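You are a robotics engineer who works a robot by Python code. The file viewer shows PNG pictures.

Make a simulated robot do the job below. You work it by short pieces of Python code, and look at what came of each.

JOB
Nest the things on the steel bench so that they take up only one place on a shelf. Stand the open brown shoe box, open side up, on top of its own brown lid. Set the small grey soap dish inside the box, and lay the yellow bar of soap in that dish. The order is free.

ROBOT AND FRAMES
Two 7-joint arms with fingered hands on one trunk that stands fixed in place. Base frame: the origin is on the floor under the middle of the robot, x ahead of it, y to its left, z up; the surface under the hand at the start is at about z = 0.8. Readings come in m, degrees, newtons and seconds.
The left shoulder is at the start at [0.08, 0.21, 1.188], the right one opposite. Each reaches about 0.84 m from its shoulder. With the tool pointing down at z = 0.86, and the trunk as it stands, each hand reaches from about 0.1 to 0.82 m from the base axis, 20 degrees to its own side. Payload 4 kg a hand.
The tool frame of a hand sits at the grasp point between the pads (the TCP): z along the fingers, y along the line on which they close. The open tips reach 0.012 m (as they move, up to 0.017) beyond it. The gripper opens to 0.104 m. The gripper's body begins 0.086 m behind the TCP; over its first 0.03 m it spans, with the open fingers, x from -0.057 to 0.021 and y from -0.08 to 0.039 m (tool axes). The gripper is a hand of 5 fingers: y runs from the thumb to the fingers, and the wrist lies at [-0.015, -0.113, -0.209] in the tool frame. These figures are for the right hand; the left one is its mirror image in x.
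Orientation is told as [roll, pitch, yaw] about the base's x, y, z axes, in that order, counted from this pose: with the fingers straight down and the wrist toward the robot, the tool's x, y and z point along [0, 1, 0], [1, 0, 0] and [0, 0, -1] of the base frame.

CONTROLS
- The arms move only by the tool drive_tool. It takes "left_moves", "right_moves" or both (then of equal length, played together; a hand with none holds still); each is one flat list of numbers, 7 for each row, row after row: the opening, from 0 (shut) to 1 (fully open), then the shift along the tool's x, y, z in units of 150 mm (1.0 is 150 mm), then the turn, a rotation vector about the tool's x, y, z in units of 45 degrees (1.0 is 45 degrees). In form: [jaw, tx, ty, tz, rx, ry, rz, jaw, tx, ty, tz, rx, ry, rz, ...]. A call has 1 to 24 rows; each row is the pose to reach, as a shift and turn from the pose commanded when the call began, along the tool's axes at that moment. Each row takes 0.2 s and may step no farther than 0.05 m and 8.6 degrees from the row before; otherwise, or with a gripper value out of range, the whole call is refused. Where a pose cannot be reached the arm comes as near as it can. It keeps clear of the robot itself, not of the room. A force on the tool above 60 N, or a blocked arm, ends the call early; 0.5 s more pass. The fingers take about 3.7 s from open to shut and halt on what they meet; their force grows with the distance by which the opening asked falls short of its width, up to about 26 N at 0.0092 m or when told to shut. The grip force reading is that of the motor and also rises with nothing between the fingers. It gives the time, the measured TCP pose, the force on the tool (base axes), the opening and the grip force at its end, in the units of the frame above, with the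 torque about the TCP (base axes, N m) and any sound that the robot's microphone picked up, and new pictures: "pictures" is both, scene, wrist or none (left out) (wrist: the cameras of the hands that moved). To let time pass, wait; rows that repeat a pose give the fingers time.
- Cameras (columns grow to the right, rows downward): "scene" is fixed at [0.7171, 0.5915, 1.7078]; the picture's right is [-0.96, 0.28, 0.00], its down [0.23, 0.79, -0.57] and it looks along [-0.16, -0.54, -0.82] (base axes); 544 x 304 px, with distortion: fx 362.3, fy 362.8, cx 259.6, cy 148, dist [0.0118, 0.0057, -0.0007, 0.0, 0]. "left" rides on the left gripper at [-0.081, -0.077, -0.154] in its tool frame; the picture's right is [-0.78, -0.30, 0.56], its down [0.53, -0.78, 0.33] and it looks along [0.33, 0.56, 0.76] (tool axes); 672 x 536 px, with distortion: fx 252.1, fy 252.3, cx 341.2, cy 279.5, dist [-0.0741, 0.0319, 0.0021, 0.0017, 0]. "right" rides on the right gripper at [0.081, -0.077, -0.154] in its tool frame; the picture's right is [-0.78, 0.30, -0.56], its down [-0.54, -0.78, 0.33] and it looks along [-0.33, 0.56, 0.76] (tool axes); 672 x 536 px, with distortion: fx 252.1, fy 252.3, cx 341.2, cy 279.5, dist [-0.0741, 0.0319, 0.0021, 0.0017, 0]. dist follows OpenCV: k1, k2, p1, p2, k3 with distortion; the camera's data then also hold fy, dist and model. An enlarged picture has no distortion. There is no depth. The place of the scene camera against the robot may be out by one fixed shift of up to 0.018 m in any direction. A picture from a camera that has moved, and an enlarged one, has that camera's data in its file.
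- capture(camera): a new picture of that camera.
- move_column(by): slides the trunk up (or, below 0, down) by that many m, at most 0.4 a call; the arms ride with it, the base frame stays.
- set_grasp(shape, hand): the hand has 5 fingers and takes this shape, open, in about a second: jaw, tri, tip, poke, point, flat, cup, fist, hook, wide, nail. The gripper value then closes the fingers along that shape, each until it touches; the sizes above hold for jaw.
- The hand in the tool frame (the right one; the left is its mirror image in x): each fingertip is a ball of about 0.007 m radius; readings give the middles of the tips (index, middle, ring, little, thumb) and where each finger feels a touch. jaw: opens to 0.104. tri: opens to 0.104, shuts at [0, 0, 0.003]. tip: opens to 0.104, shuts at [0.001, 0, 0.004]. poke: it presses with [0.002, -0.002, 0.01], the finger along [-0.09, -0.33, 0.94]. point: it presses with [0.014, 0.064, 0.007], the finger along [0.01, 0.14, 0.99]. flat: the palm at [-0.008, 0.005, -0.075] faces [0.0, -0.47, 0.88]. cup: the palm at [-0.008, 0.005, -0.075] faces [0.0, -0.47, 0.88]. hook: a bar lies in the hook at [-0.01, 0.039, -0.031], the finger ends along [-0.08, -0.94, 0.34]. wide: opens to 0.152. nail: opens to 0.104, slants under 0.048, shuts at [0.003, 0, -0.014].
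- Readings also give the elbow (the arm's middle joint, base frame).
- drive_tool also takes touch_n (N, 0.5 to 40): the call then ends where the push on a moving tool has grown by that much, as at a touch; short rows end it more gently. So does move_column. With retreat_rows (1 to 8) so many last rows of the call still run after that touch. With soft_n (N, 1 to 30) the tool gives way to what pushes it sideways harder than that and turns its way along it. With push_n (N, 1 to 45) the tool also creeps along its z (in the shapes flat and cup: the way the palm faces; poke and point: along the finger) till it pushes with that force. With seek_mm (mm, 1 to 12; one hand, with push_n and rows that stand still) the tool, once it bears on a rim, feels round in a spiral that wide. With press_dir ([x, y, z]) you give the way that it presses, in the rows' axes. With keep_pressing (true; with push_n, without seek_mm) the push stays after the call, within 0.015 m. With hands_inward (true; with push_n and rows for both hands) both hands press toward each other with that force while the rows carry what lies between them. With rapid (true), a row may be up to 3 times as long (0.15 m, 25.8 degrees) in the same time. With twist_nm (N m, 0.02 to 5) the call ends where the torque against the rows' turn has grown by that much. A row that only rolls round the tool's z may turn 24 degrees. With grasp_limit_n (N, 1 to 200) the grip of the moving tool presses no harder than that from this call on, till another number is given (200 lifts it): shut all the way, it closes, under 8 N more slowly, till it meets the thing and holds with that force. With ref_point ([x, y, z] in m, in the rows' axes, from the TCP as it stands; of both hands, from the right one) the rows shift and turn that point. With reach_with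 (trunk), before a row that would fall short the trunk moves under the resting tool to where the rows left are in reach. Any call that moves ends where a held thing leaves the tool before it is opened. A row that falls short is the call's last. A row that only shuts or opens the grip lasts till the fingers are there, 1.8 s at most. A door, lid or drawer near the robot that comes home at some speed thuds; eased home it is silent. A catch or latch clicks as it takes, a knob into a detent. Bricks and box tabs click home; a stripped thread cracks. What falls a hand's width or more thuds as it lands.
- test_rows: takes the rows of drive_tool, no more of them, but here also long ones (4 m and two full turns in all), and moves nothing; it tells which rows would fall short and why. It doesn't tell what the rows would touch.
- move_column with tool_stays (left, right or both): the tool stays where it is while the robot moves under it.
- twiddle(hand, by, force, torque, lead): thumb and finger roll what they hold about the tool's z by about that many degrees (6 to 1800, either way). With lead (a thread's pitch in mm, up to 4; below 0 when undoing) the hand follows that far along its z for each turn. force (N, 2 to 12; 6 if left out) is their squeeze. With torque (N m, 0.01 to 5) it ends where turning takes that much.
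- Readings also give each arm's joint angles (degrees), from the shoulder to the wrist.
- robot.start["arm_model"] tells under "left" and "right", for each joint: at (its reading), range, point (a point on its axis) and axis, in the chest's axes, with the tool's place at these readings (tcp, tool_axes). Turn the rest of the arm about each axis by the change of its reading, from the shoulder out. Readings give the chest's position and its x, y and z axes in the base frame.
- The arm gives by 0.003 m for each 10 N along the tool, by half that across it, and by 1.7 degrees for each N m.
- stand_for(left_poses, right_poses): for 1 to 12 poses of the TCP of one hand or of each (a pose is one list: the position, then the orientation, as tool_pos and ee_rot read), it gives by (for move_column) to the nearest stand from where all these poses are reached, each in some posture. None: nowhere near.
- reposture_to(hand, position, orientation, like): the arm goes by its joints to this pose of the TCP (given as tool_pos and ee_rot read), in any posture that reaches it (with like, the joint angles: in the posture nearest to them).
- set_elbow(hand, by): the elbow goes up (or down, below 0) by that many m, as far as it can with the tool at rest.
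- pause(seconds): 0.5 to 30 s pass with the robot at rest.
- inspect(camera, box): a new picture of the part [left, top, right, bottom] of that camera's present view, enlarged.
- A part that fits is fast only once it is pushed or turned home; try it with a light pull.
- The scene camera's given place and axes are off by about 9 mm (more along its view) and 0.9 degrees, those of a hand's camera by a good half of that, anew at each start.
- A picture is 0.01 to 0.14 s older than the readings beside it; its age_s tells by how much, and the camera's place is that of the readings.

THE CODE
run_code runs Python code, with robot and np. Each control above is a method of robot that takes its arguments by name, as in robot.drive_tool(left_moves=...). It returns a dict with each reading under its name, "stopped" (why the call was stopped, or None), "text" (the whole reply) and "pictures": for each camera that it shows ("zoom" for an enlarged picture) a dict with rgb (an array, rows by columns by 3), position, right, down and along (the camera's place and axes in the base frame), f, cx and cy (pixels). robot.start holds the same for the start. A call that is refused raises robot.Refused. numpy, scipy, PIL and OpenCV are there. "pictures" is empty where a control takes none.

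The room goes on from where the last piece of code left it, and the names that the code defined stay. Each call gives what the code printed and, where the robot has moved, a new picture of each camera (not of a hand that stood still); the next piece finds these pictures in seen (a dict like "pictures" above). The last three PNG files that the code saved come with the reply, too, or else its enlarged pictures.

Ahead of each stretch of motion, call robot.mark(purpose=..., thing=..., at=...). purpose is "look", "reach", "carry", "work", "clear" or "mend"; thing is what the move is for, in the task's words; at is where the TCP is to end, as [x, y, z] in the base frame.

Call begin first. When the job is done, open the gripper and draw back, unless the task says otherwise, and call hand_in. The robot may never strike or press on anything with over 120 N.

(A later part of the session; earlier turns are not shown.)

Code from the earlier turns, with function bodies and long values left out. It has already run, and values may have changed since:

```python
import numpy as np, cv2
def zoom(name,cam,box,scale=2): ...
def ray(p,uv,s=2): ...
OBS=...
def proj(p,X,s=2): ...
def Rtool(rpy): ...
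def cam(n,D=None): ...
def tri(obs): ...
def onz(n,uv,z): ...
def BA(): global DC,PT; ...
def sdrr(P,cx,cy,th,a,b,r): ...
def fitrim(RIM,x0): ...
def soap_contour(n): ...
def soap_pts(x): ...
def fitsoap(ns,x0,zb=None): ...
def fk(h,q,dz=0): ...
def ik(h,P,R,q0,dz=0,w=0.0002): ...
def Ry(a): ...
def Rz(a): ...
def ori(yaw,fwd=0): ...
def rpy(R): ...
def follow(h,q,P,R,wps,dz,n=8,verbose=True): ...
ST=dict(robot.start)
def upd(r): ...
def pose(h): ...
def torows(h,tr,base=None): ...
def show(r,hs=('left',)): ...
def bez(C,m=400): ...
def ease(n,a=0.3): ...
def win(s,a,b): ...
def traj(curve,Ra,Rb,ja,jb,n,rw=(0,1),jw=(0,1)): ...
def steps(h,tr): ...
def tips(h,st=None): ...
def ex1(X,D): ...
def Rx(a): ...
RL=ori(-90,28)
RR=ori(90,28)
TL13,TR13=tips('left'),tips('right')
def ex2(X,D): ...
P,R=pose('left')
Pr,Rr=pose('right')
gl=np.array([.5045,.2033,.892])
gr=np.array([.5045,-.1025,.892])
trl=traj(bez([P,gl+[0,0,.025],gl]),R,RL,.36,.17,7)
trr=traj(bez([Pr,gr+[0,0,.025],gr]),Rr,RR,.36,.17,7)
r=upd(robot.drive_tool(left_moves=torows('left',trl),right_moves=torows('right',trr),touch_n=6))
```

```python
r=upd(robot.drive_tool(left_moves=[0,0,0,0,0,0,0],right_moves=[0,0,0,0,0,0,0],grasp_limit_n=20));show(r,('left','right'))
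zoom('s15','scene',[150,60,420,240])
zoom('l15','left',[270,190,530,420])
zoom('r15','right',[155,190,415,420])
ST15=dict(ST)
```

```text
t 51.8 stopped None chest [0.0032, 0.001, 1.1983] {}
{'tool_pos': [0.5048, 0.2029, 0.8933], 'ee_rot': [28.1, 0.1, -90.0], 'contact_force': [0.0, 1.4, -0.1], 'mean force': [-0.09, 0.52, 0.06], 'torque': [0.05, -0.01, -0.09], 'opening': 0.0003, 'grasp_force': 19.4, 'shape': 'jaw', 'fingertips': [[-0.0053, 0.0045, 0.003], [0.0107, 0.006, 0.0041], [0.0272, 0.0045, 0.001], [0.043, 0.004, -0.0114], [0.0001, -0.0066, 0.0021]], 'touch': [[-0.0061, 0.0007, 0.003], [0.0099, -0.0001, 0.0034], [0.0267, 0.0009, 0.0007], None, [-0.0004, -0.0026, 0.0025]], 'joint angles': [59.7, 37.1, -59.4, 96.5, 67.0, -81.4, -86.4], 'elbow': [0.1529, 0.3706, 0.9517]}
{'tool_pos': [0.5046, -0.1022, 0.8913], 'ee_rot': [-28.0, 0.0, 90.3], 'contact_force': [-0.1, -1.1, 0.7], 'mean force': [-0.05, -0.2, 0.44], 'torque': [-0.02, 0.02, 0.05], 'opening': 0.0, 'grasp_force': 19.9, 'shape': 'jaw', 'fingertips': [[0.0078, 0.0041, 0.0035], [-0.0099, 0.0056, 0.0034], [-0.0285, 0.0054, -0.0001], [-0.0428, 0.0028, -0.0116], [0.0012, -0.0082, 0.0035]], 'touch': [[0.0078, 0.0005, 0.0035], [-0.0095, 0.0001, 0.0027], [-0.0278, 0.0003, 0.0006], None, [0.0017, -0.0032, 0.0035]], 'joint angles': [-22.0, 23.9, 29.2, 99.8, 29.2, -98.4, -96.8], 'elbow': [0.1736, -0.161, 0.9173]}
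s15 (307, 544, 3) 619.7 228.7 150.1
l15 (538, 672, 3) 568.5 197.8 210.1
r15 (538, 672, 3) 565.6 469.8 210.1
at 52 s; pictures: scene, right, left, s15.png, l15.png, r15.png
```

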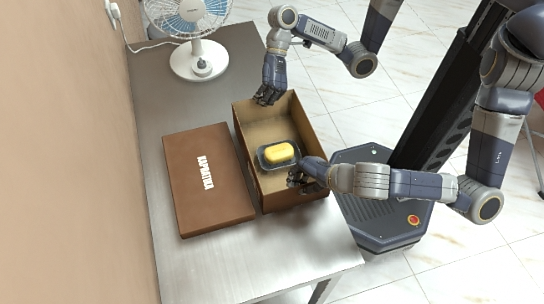

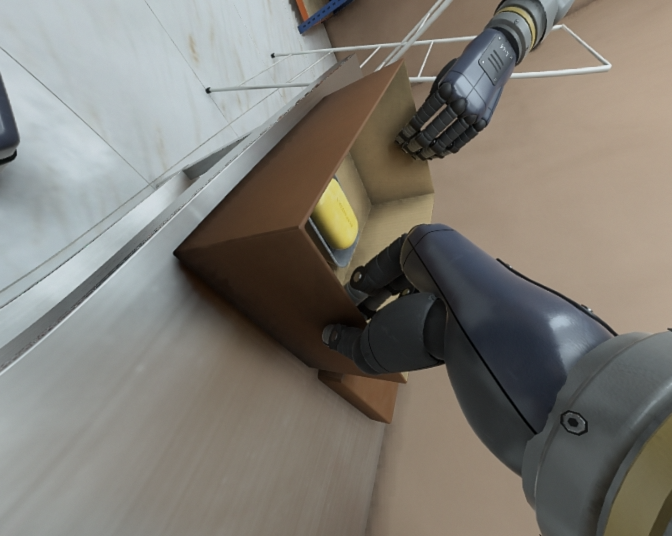

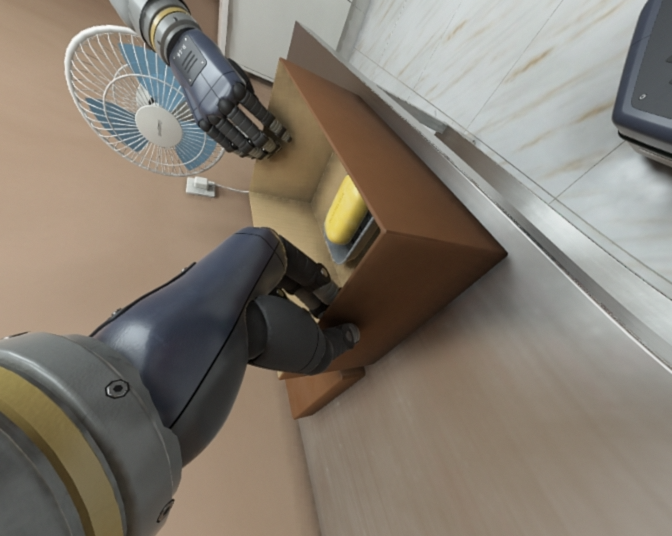

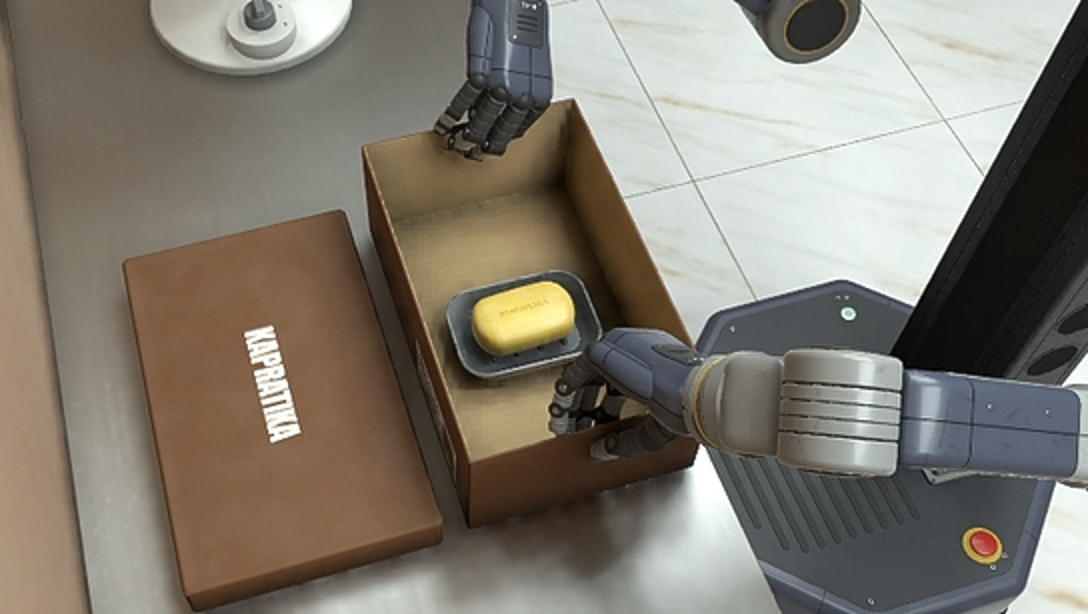

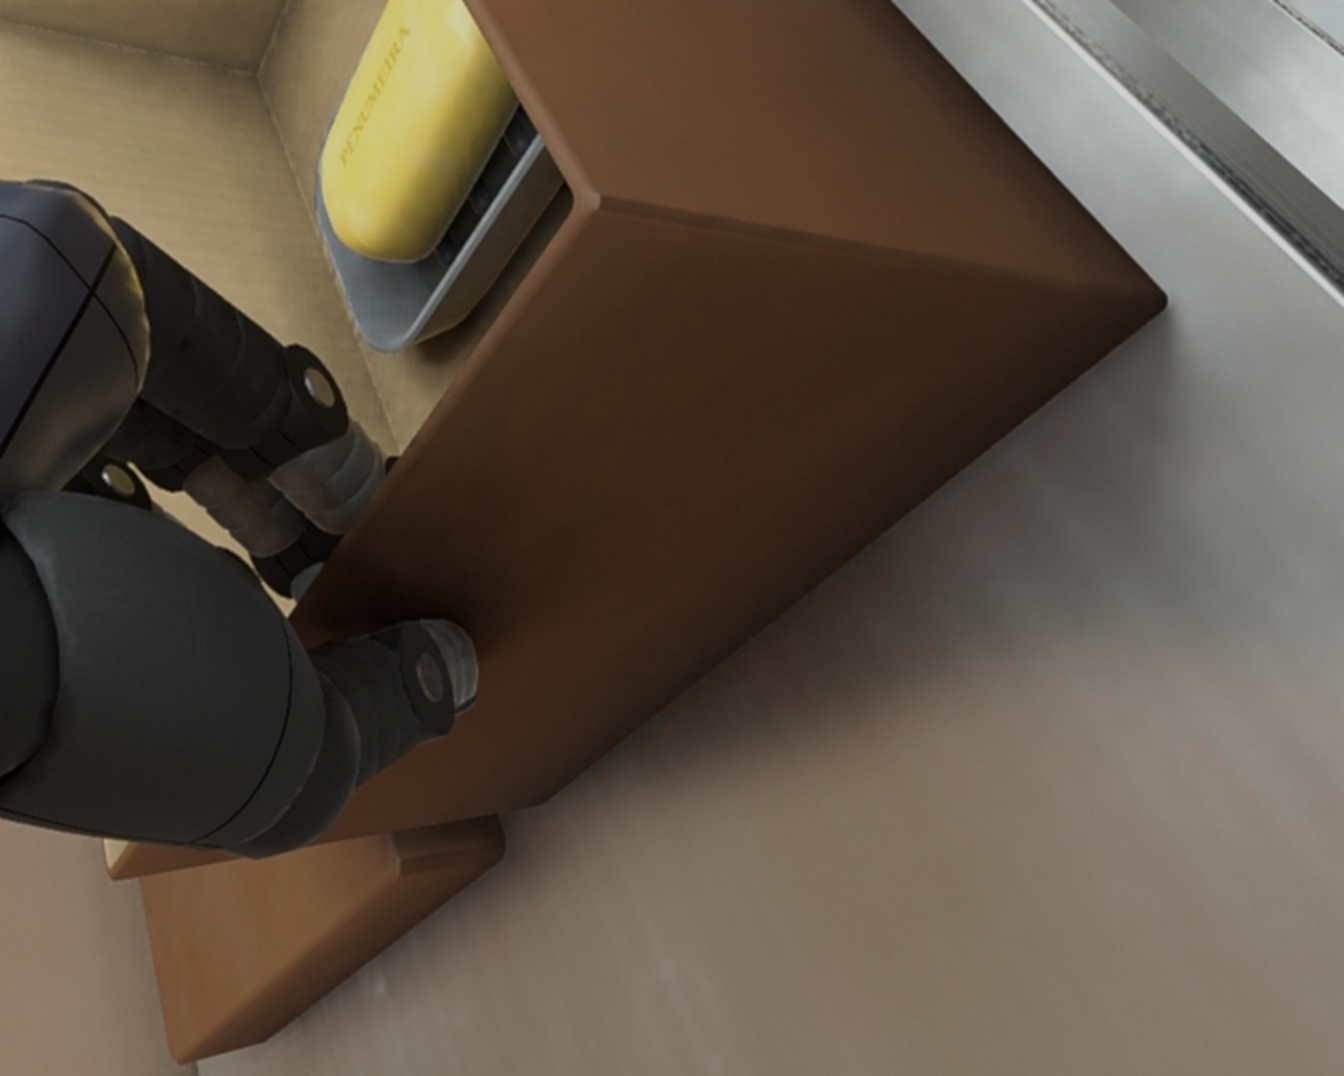

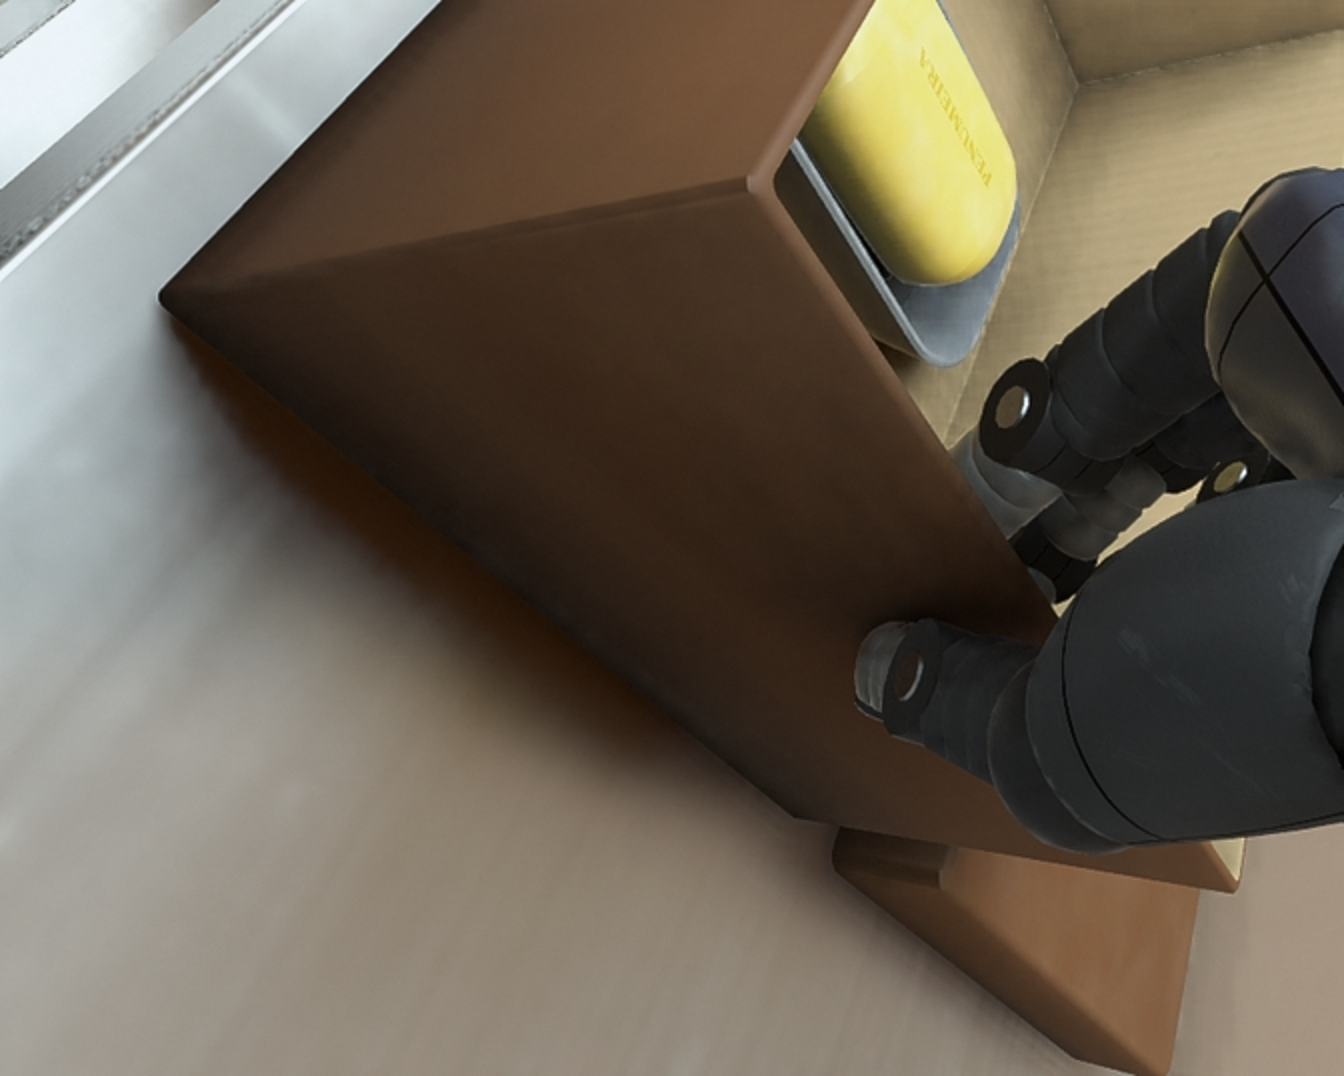

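```python
bc=np.mean([PT[k] for k in 'ABCD'],0); lc=np.mean([PT['~'+k] for k in 'EFGH'],0); print(bc,lc)
dx,dy=(lc-bc)[:2]; dy-=.0005
P,R=pose('left'); Pr,Rr=pose('right'); PL0,PR0=P.copy(),Pr.copy()
c=np.vstack([bez([[0,0,0],[0,0,.045],[0,0,.066],[.06,dy*.3,.066]]),bez([[.06,dy*.3,.066],[.15,dy,.066],[dx-.005,dy,.068],[dx,dy,.047]])[1:]])
base=traj(c,R,R,0,0,20)
trl=[(P+p,R,0) for p,_,_ in base]; trr=[(Pr+p,Rr,0) for p,_,_ in base]
print(np.array([p for p,_,_ in base])[:,[0,2]].T.round(3))
t=robot.test_rows(left_moves=torows('left',trl),right_moves=torows('right',trr))['text'];print(t)
assert t.startswith('every row')
robot.mark(purpose='carry',thing='open brown shoe box',at=(P+[dx,dy,.034]).tolist())
r=upd(robot.drive_tool(left_moves=torows('left',trl),right_moves=torows('right',trr)));show(r,('left','right'))
zoom('s16','scene',[90,80,370,250])
zoom('l16','left',[270,190,530,420])
zoom('r16','right',[155,190,415,420])
```

```text
[0.5093 0.0502 0.9164] [0.7243 0.0497 0.8364]
[[0.    0.    0.    0.001 0.006 0.019 0.035 0.052 0.069 0.087 0.104 0.121 0.138 0.155 0.172 0.188 0.201 0.21  0.214 0.215]
 [0.002 0.009 0.019 0.033 0.048 0.059 0.064 0.066 0.066 0.066 0.066 0.066 0.066 0.065 0.064 0.062 0.059 0.054 0.049 0.047]]
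every row is in reach
left fingertips at the last pose, as now bent (base frame): [[0.716, 0.197, 0.934], [0.73, 0.196, 0.94], [0.744, 0.197, 0.951], [0.752, 0.198, 0.97], [0.72, 0.209, 0.937]]
right fingertips at the last pose, as now bent (base frame): [[0.715, -0.1, 0.929], [0.73, -0.099, 0.938], [0.745, -0.099, 0.95], [0.752, -0.102, 0.967], [0.72, -0.112, 0.933]]
t 56.9 stopped None chest [0.006, 0.0007, 1.1982] {}
{'tool_pos': [0.7183, 0.2011, 0.9402], 'ee_rot': [27.9, -0.2, -90.3], 'contact_force': [-0.3, 1.5, -2.0], 'torque': [0.09, 0.04, -0.15], 'opening': 0.0003, 'grasp_force': 20.2, 'shape': 'jaw', 'fingertips': [[-0.0066, 0.0048, 0.0027], [0.0093, 0.0048, 0.0026], [0.0275, 0.0045, 0.0001], [0.043, 0.004, -0.0114], [-0.0012, -0.0083, 0.0025]], 'touch': [[-0.0067, -0.0002, 0.0035], [0.0104, 0.0006, 0.0028], [0.0286, -0.0006, -0.0001], None, [-0.0009, -0.0032, 0.0024]], 'joint angles': [22.5, 71.4, -44.7, 33.6, 81.1, -72.4, -103.5], 'elbow': [0.334, 0.3299, 1.0882]}
{'tool_pos': [0.7203, -0.1048, 0.9362], 'ee_rot': [-27.9, 0.2, 90.5], 'contact_force': [-0.2, -2.0, -2.9], 'torque': [0.0, 0.0, 0.04], 'opening': 0.0, 'grasp_force': 20.1, 'shape': 'jaw', 'fingertips': [[0.0068, 0.0042, 0.004], [-0.0112, 0.005, 0.0025], [-0.0285, 0.0054, -0.0001], [-0.0428, 0.0028, -0.0116], [0.0012, -0.0082, 0.0035]], 'touch': [[0.0068, 0.0002, 0.0048], [-0.0112, 0.0002, 0.0026], [-0.0288, 0.0007, -0.0001], None, [0.0015, -0.0027, 0.0029]], 'joint angles': [-6.1, 65.5, 22.2, 37.7, 20.5, -81.1, -106.7], 'elbow': [0.3458, -0.1749, 1.0567]}
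s16 (307, 544, 3) 655.9 325.1 122.8
l16 (538, 672, 3) 568.5 197.8 210.1
r16 (538, 672, 3) 565.6 469.8 210.1
at 57 s; pictures: scene, right, left, s16.png, l16.png, r16.png
```

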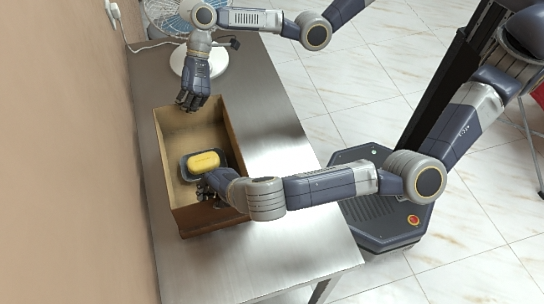

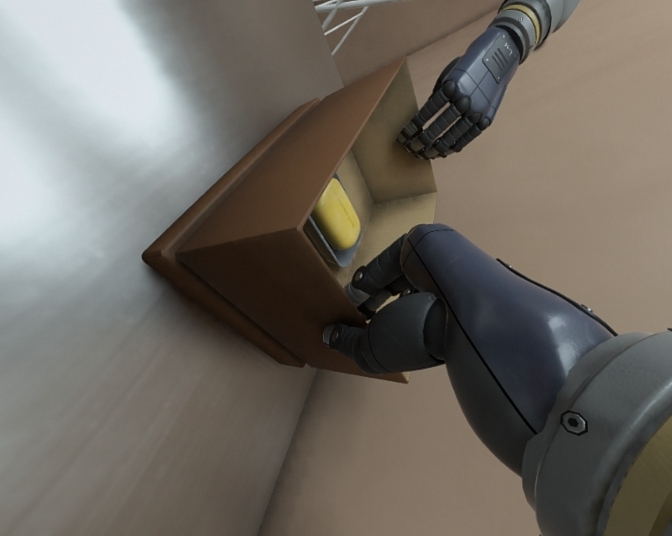

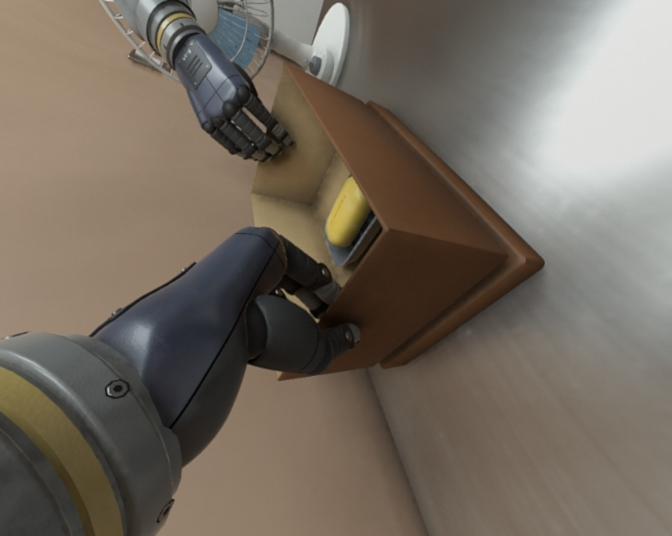

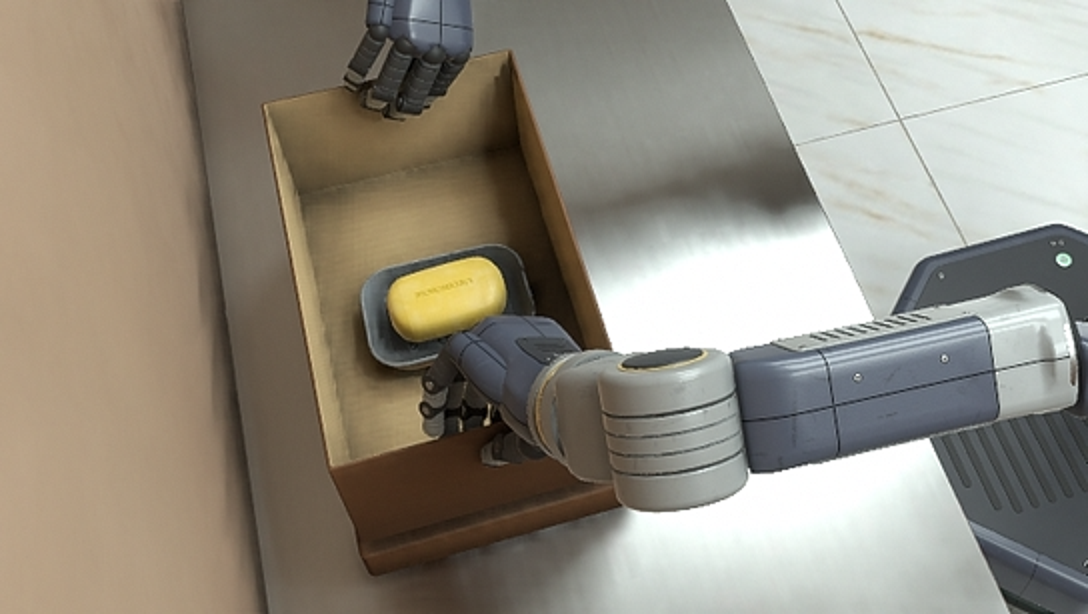

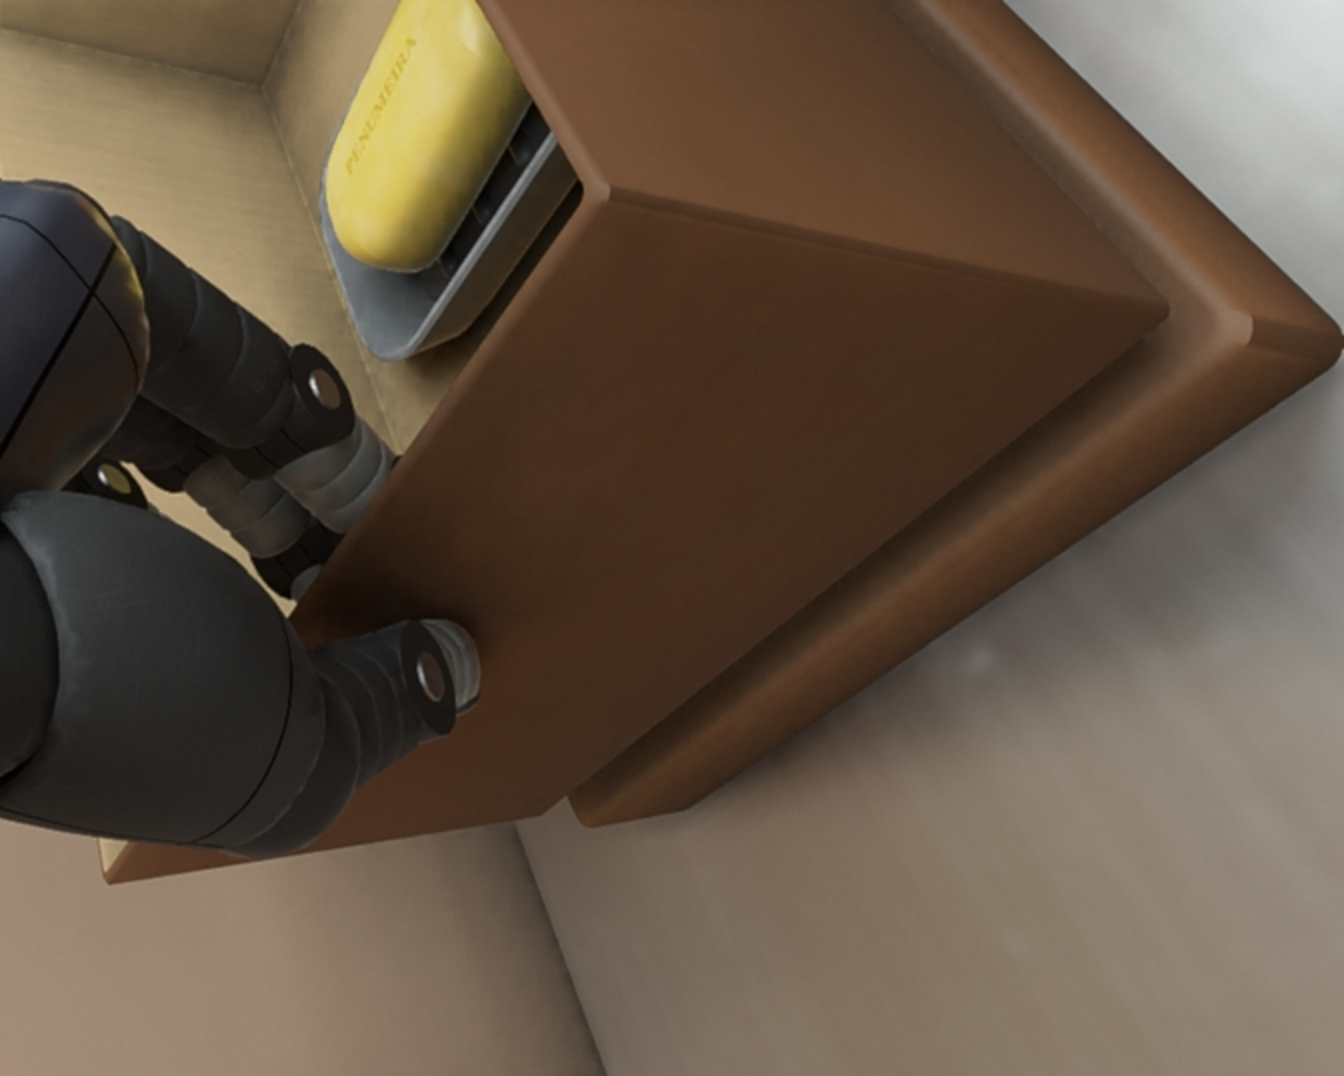

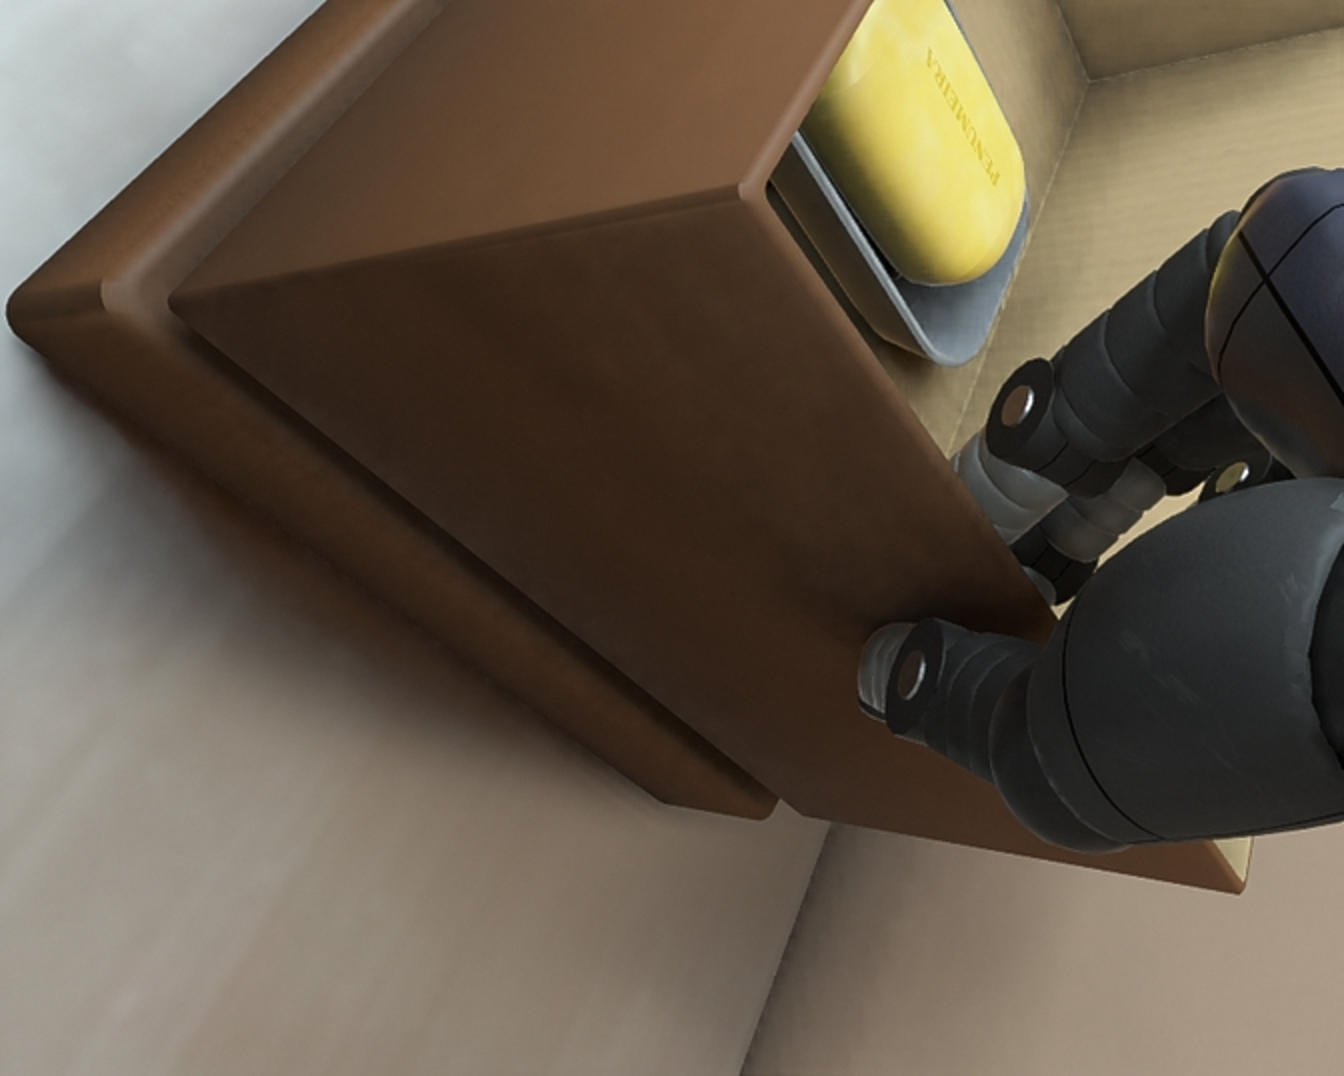

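```python
zl=.8365
print('L lid near',onz('l16',(1250,333),zl),'far',onz('l16',(587,827),zl),'bottom',onz('l16',(1344,345),.8025),onz('l16',(690,809),.8025))
zb=.8028+ST['left_tool_pos'][2]-PL0[2]
print('L box near',onz('l16',(1169,311),zb+.001),'far',onz('l16',(540,815),zb-.001),'top',onz('l16',(610,192),zb+.1146))
print('R lid near',onz('r16',(103,298),zl),'far',onz('r16',(764,820),zl),'bottom',onz('r16',(6,312),.8025),onz('r16',(662,802),.8025))
zb=.8028+ST['right_tool_pos'][2]-PR0[2]
print('R box near',onz('r16',(168,301),zb),'far',onz('r16',(803,815),zb),'top',onz('r16',(740,191),zb+.1136))
print('scene',[onz('s16',uv,z) for uv,z in (((331,469),.963),((261,103),.9615),((512,49),.9615))],onz('s16',(362,558),zl))
```

```text
L lid near [0.6261 0.2071 0.8365] far [0.818  0.2073 0.8365] bottom [0.6255 0.2065 0.8025] [0.8144 0.2085 0.8025]
L box near [0.6283 0.2021 0.8507] far [0.8194 0.2017 0.8487] top [0.6263 0.2025 0.9643]
R lid near [ 0.627  -0.108   0.8365] far [ 0.8196 -0.1083  0.8365] bottom [ 0.6264 -0.1071  0.8025] [ 0.8171 -0.1091  0.8025]
R box near [ 0.6307 -0.1065  0.8477] far [ 0.8199 -0.1053  0.8477] top [ 0.629  -0.109   0.9613]
scene [array([0.8171, 0.1997, 0.963 ]), array([ 0.8195, -0.11  ,  0.9615]), array([ 0.6287, -0.1071,  0.9615])] [0.8231 0.2071 0.8365]
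at 57 s; pictures: none, as the robot has not moved
```

```python
P,R=pose('left'); Pr,Rr=pose('right')
trl=traj(bez([P,P+[.001,.0015,-.005],P+[.001,.0015,-.016]]),R,R,0,0,7)
trr=traj(bez([Pr,Pr+[0,.0015,-.004],Pr+[0,.0015,-.014]]),Rr,Rr,0,0,7)
r=upd(robot.drive_tool(left_moves=torows('left',trl),right_moves=torows('right',trr),touch_n=4.5));show(r,('left','right'))
zoom('l17','left',[270,190,530,420])
zoom('r17','right',[155,190,415,420])
```

```text
t 58.9 stopped stopped in row 7 (right hand): the force on the tool changed by as much as was asked; the commanded pose now lies on the row's line, as far along as the tool got chest [0.0037, -0.0002, 1.198] {}
{'tool_pos': [0.7195, 0.2028, 0.9279], 'ee_rot': [27.8, -0.2, -90.3], 'contact_force': [-1.2, 0.4, 0.3], 'torque': [0.1, 0.0, -0.15], 'opening': 0.0003, 'grasp_force': 20.3, 'shape': 'jaw', 'fingertips': [[-0.0066, 0.0048, 0.0027], [0.0093, 0.0048, 0.0026], [0.0275, 0.0045, 0.0001], [0.043, 0.004, -0.0114], [-0.0003, -0.0071, 0.0018]], 'touch': [[-0.0073, -0.0009, 0.0029], [0.0102, -0.0004, 0.0026], [0.027, -0.0004, 0.001], None, [0.0002, -0.0035, 0.0024]], 'joint angles': [21.7, 70.9, -44.1, 31.0, 81.2, -71.6, -105.8], 'elbow': [0.3315, 0.3248, 1.0845]}
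{'tool_pos': [0.7195, -0.1021, 0.9268], 'ee_rot': [-27.9, 0.1, 90.5], 'contact_force': [0.1, -0.9, 0.2], 'torque': [-0.04, 0.0, 0.04], 'opening': 0.0, 'grasp_force': 19.7, 'shape': 'jaw', 'fingertips': [[0.0068, 0.0042, 0.004], [-0.0112, 0.005, 0.0025], [-0.0285, 0.0054, -0.0001], [-0.0428, 0.0028, -0.0116], [0.0012, -0.0082, 0.0035]], 'touch': [[0.0071, 0.0008, 0.0029], [-0.011, -0.0005, 0.0035], [-0.0287, -0.0004, -0.0002], None, [-0.0003, -0.0031, 0.0024]], 'joint angles': [-6.2, 64.9, 22.1, 36.8, 20.7, -79.9, -107.3], 'elbow': [0.3418, -0.1696, 1.052]}
l17 (538, 672, 3) 568.5 197.8 210.1
r17 (538, 672, 3) 565.6 469.8 210.1
at 59 s; pictures: scene, right, left, l17.png, r17.png
```

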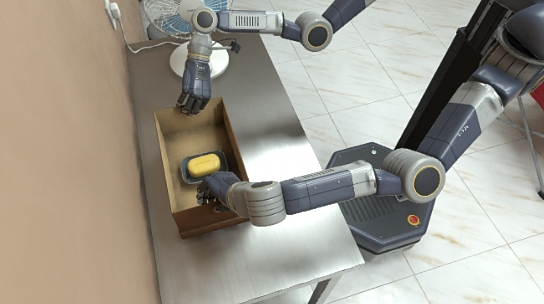

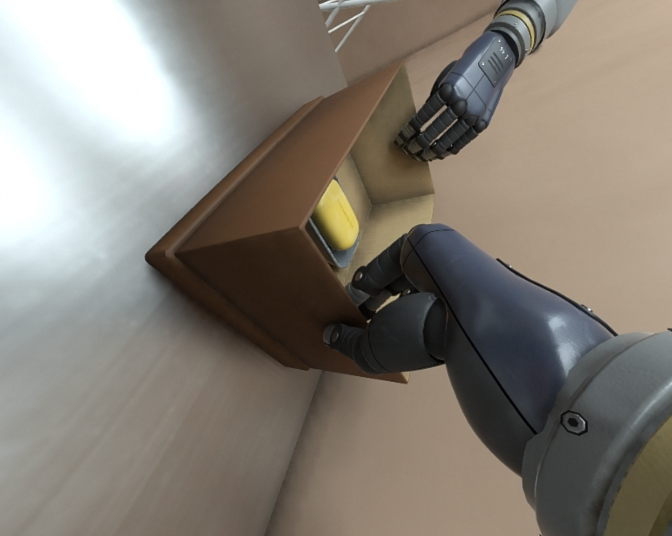

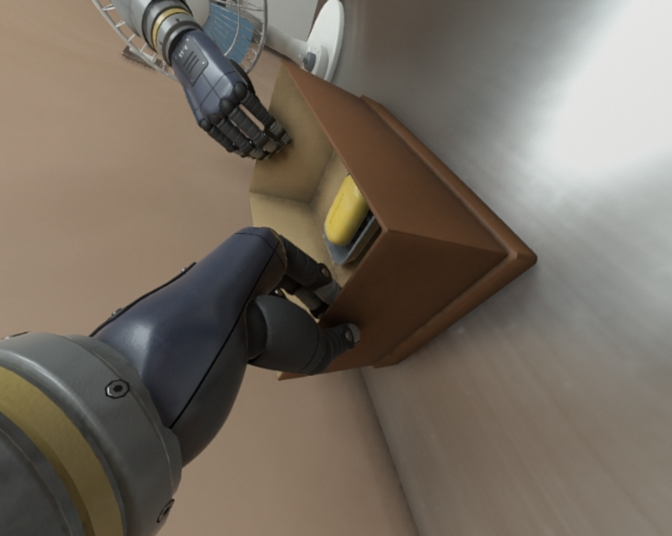

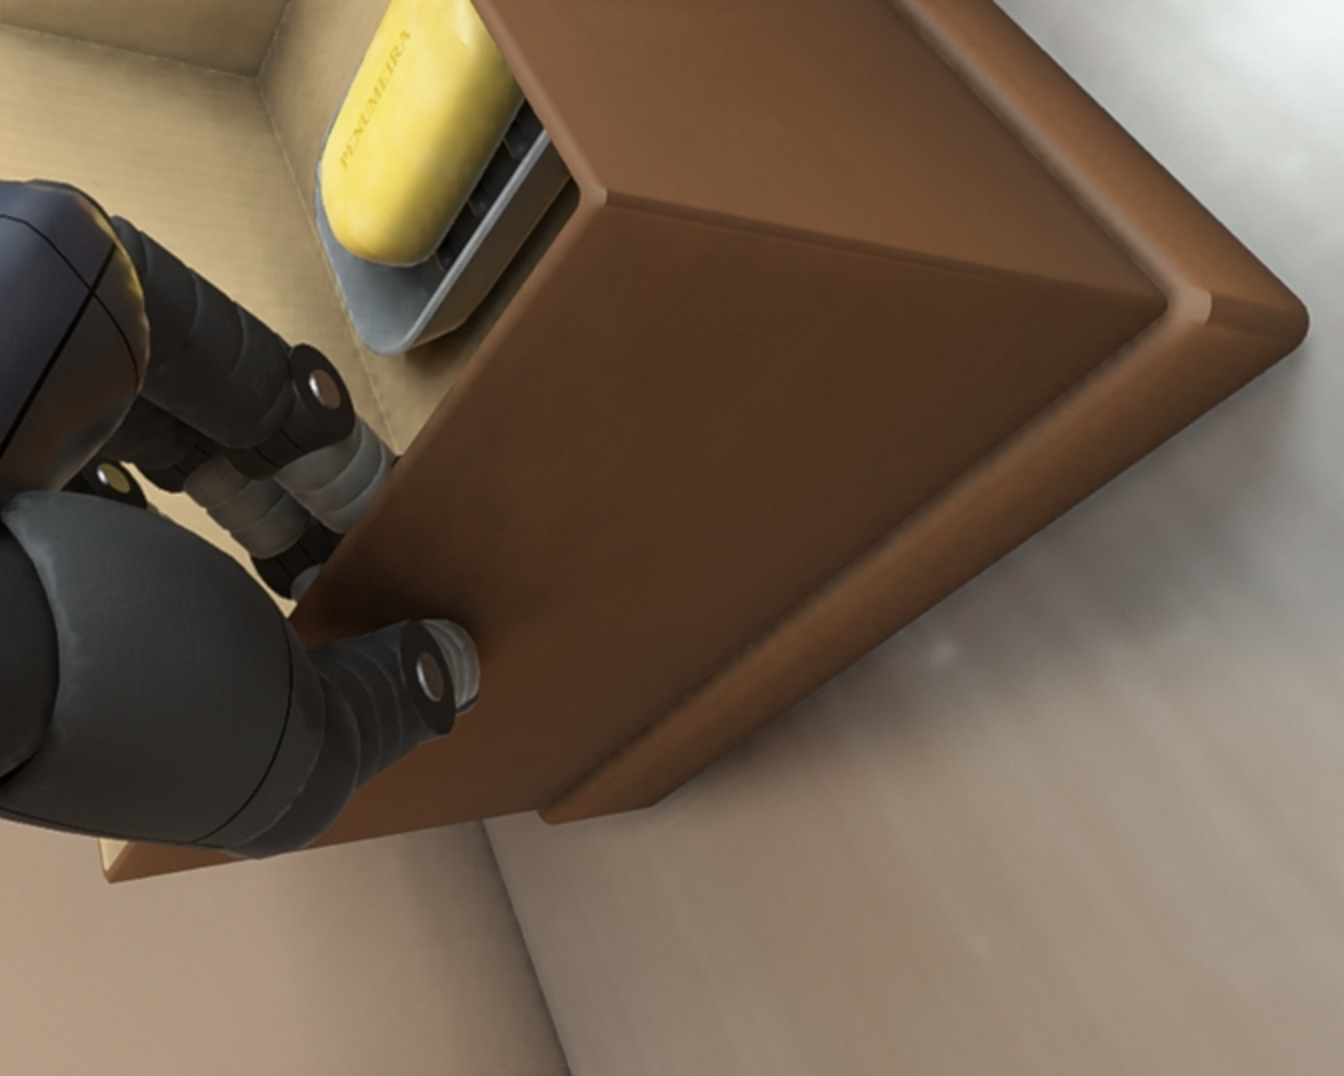

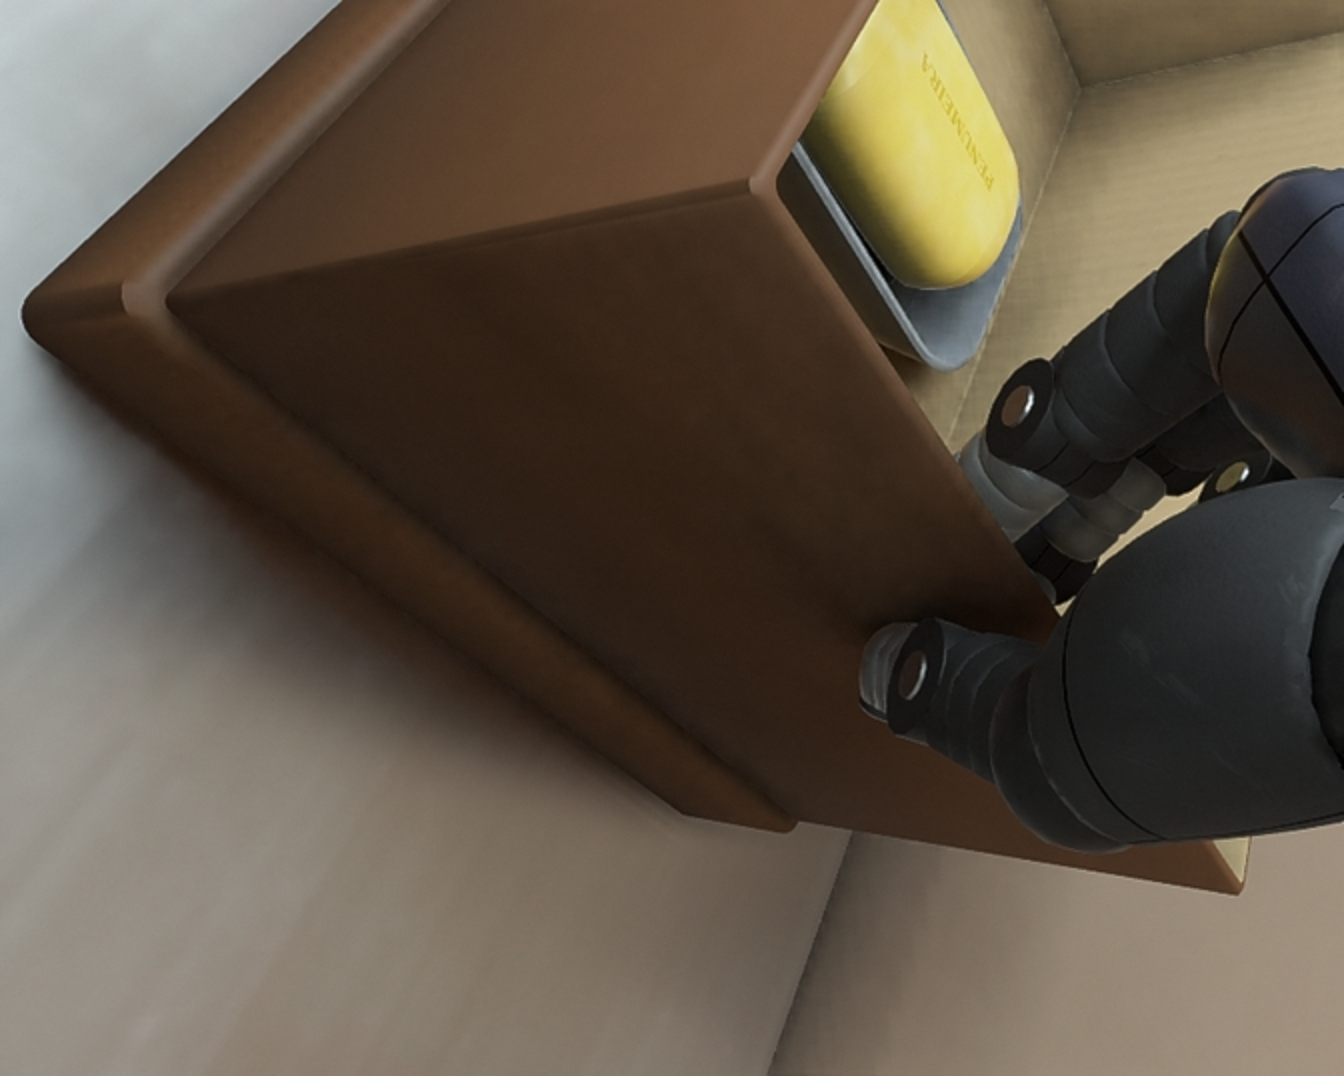

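```python
P,R=pose('left'); Pr,Rr=pose('right')
el=np.array([.55,.25,1.03]); er=np.array([.55,-.11,1.03])
trl=[(P,R,.22)]+traj(bez([P,P+[-.005,0,.085],[.66,P[1],1.035],el]),R,RL,.32,1,14)
trr=[(Pr,Rr,.22)]+traj(bez([Pr,Pr+[-.005,0,.085],[.66,Pr[1],1.035],er]),Rr,ori(90,38),.32,1,14,rw=(.3,1))
t=robot.test_rows(left_moves=torows('left',trl),right_moves=torows('right',trr))['text'];print(t)
assert t.startswith('every row')
robot.mark(purpose='clear',thing='open brown shoe box',at=el.tolist())
r=upd(robot.drive_tool(left_moves=torows('left',trl),right_moves=torows('right',trr)));show(r,('left','right'))
zoom('s18','scene',[90,80,370,250])
zoom('s18_fan','scene',[100,0,290,107])
```

```text
every row is in reach
left fingertips at the last pose, as now bent (base frame): [[0.546, 0.244, 1.022], [0.561, 0.245, 1.03], [0.575, 0.245, 1.041], [0.583, 0.246, 1.059], [0.551, 0.256, 1.026]]
right fingertips at the last pose, as now bent (base frame): [[0.547, -0.106, 1.022], [0.561, -0.105, 1.034], [0.572, -0.105, 1.047], [0.577, -0.108, 1.066], [0.551, -0.118, 1.027]]
t 63.9 stopped None chest [0.0028, 0.002, 1.1974] {}
{'tool_pos': [0.5494, 0.2496, 1.0284], 'ee_rot': [28.1, 0.0, -89.9], 'contact_force': [0.4, -0.2, -0.3], 'torque': [0.01, 0.04, 0.01], 'opening': 0.0968, 'grasp_force': 0.1, 'shape': 'jaw', 'fingertips': [[-0.006, 0.0595, 0.003], [0.0111, 0.059, 0.0034], [0.0281, 0.0597, 0.0012], [0.0415, 0.0543, -0.0174], [-0.0002, -0.0592, 0.0003]], 'joint angles': [50.8, 60.3, -45.1, 86.2, 81.1, -91.3, -79.4], 'elbow': [0.2283, 0.4163, 1.0375]}
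{'tool_pos': [0.5491, -0.1096, 1.0299], 'ee_rot': [-37.8, -0.2, 89.8], 'contact_force': [-0.7, -0.6, 0.0], 'torque': [0.01, -0.01, 0.01], 'opening': 0.0997, 'grasp_force': 0.1, 'shape': 'jaw', 'fingertips': [[0.0071, 0.0578, 0.0026], [-0.0111, 0.059, 0.004], [-0.0275, 0.0589, 0.0005], [-0.0433, 0.0564, -0.0191], [-0.0005, -0.0598, 0.0015]], 'joint angles': [-16.4, 43.4, 24.5, 101.0, 25.9, -108.5, -93.7], 'elbow': [0.2622, -0.1466, 0.9653]}
s18 (307, 544, 3) 655.9 325.1 122.8
s18_fan (307, 544, 3) 1039.9 456.8 423.5
at 64 s; pictures: scene, right, left, s18.png, s18_fan.png
```

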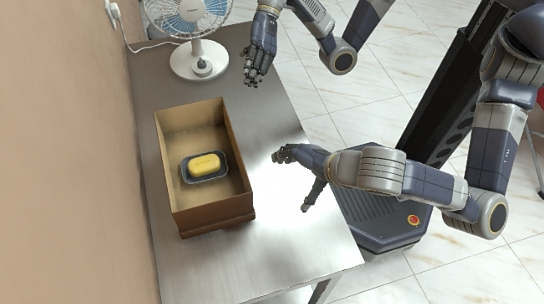

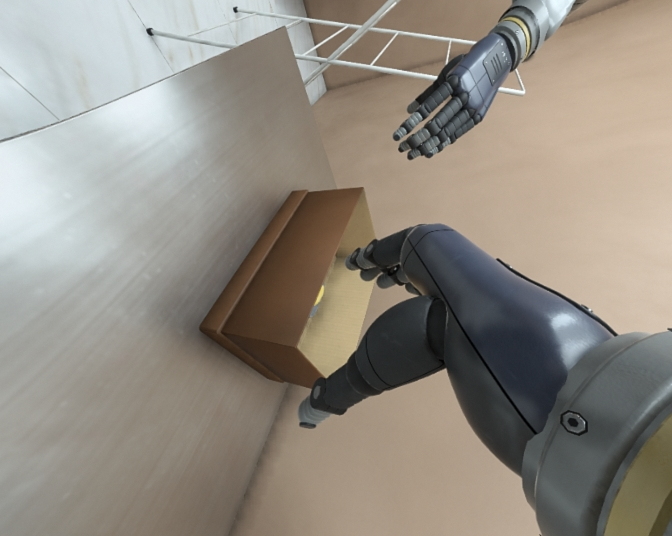

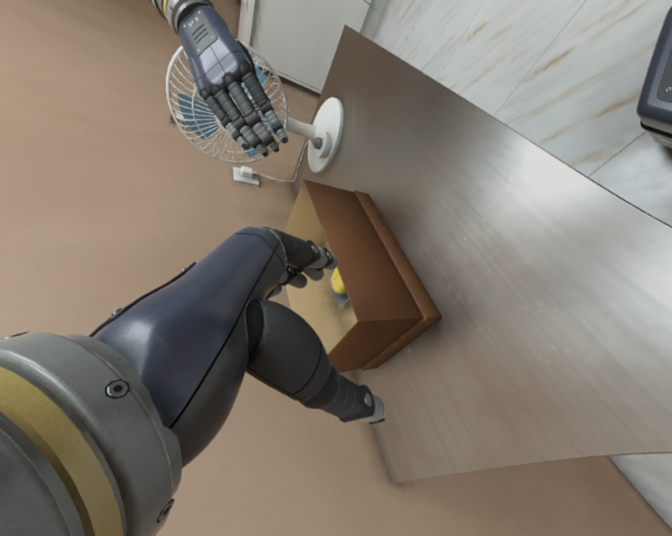

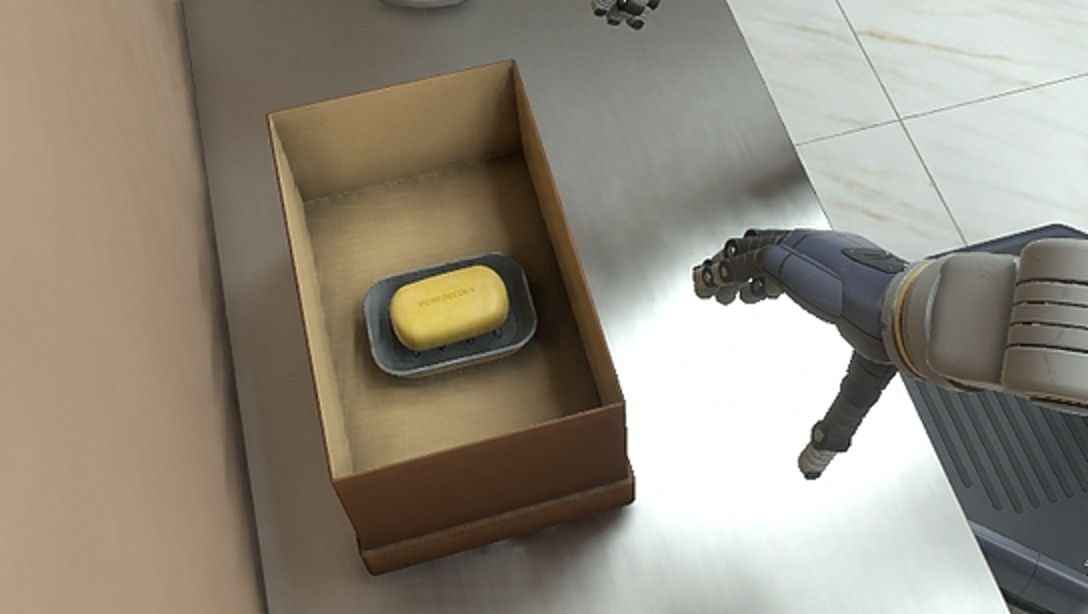

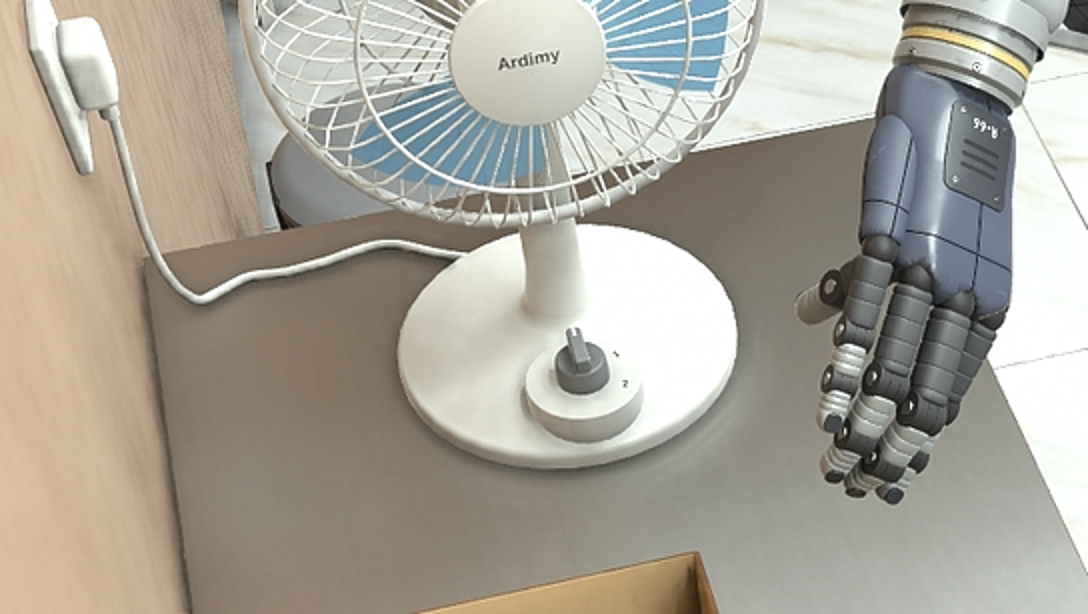

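Request:
hand_in()

```text
Handed in.
```

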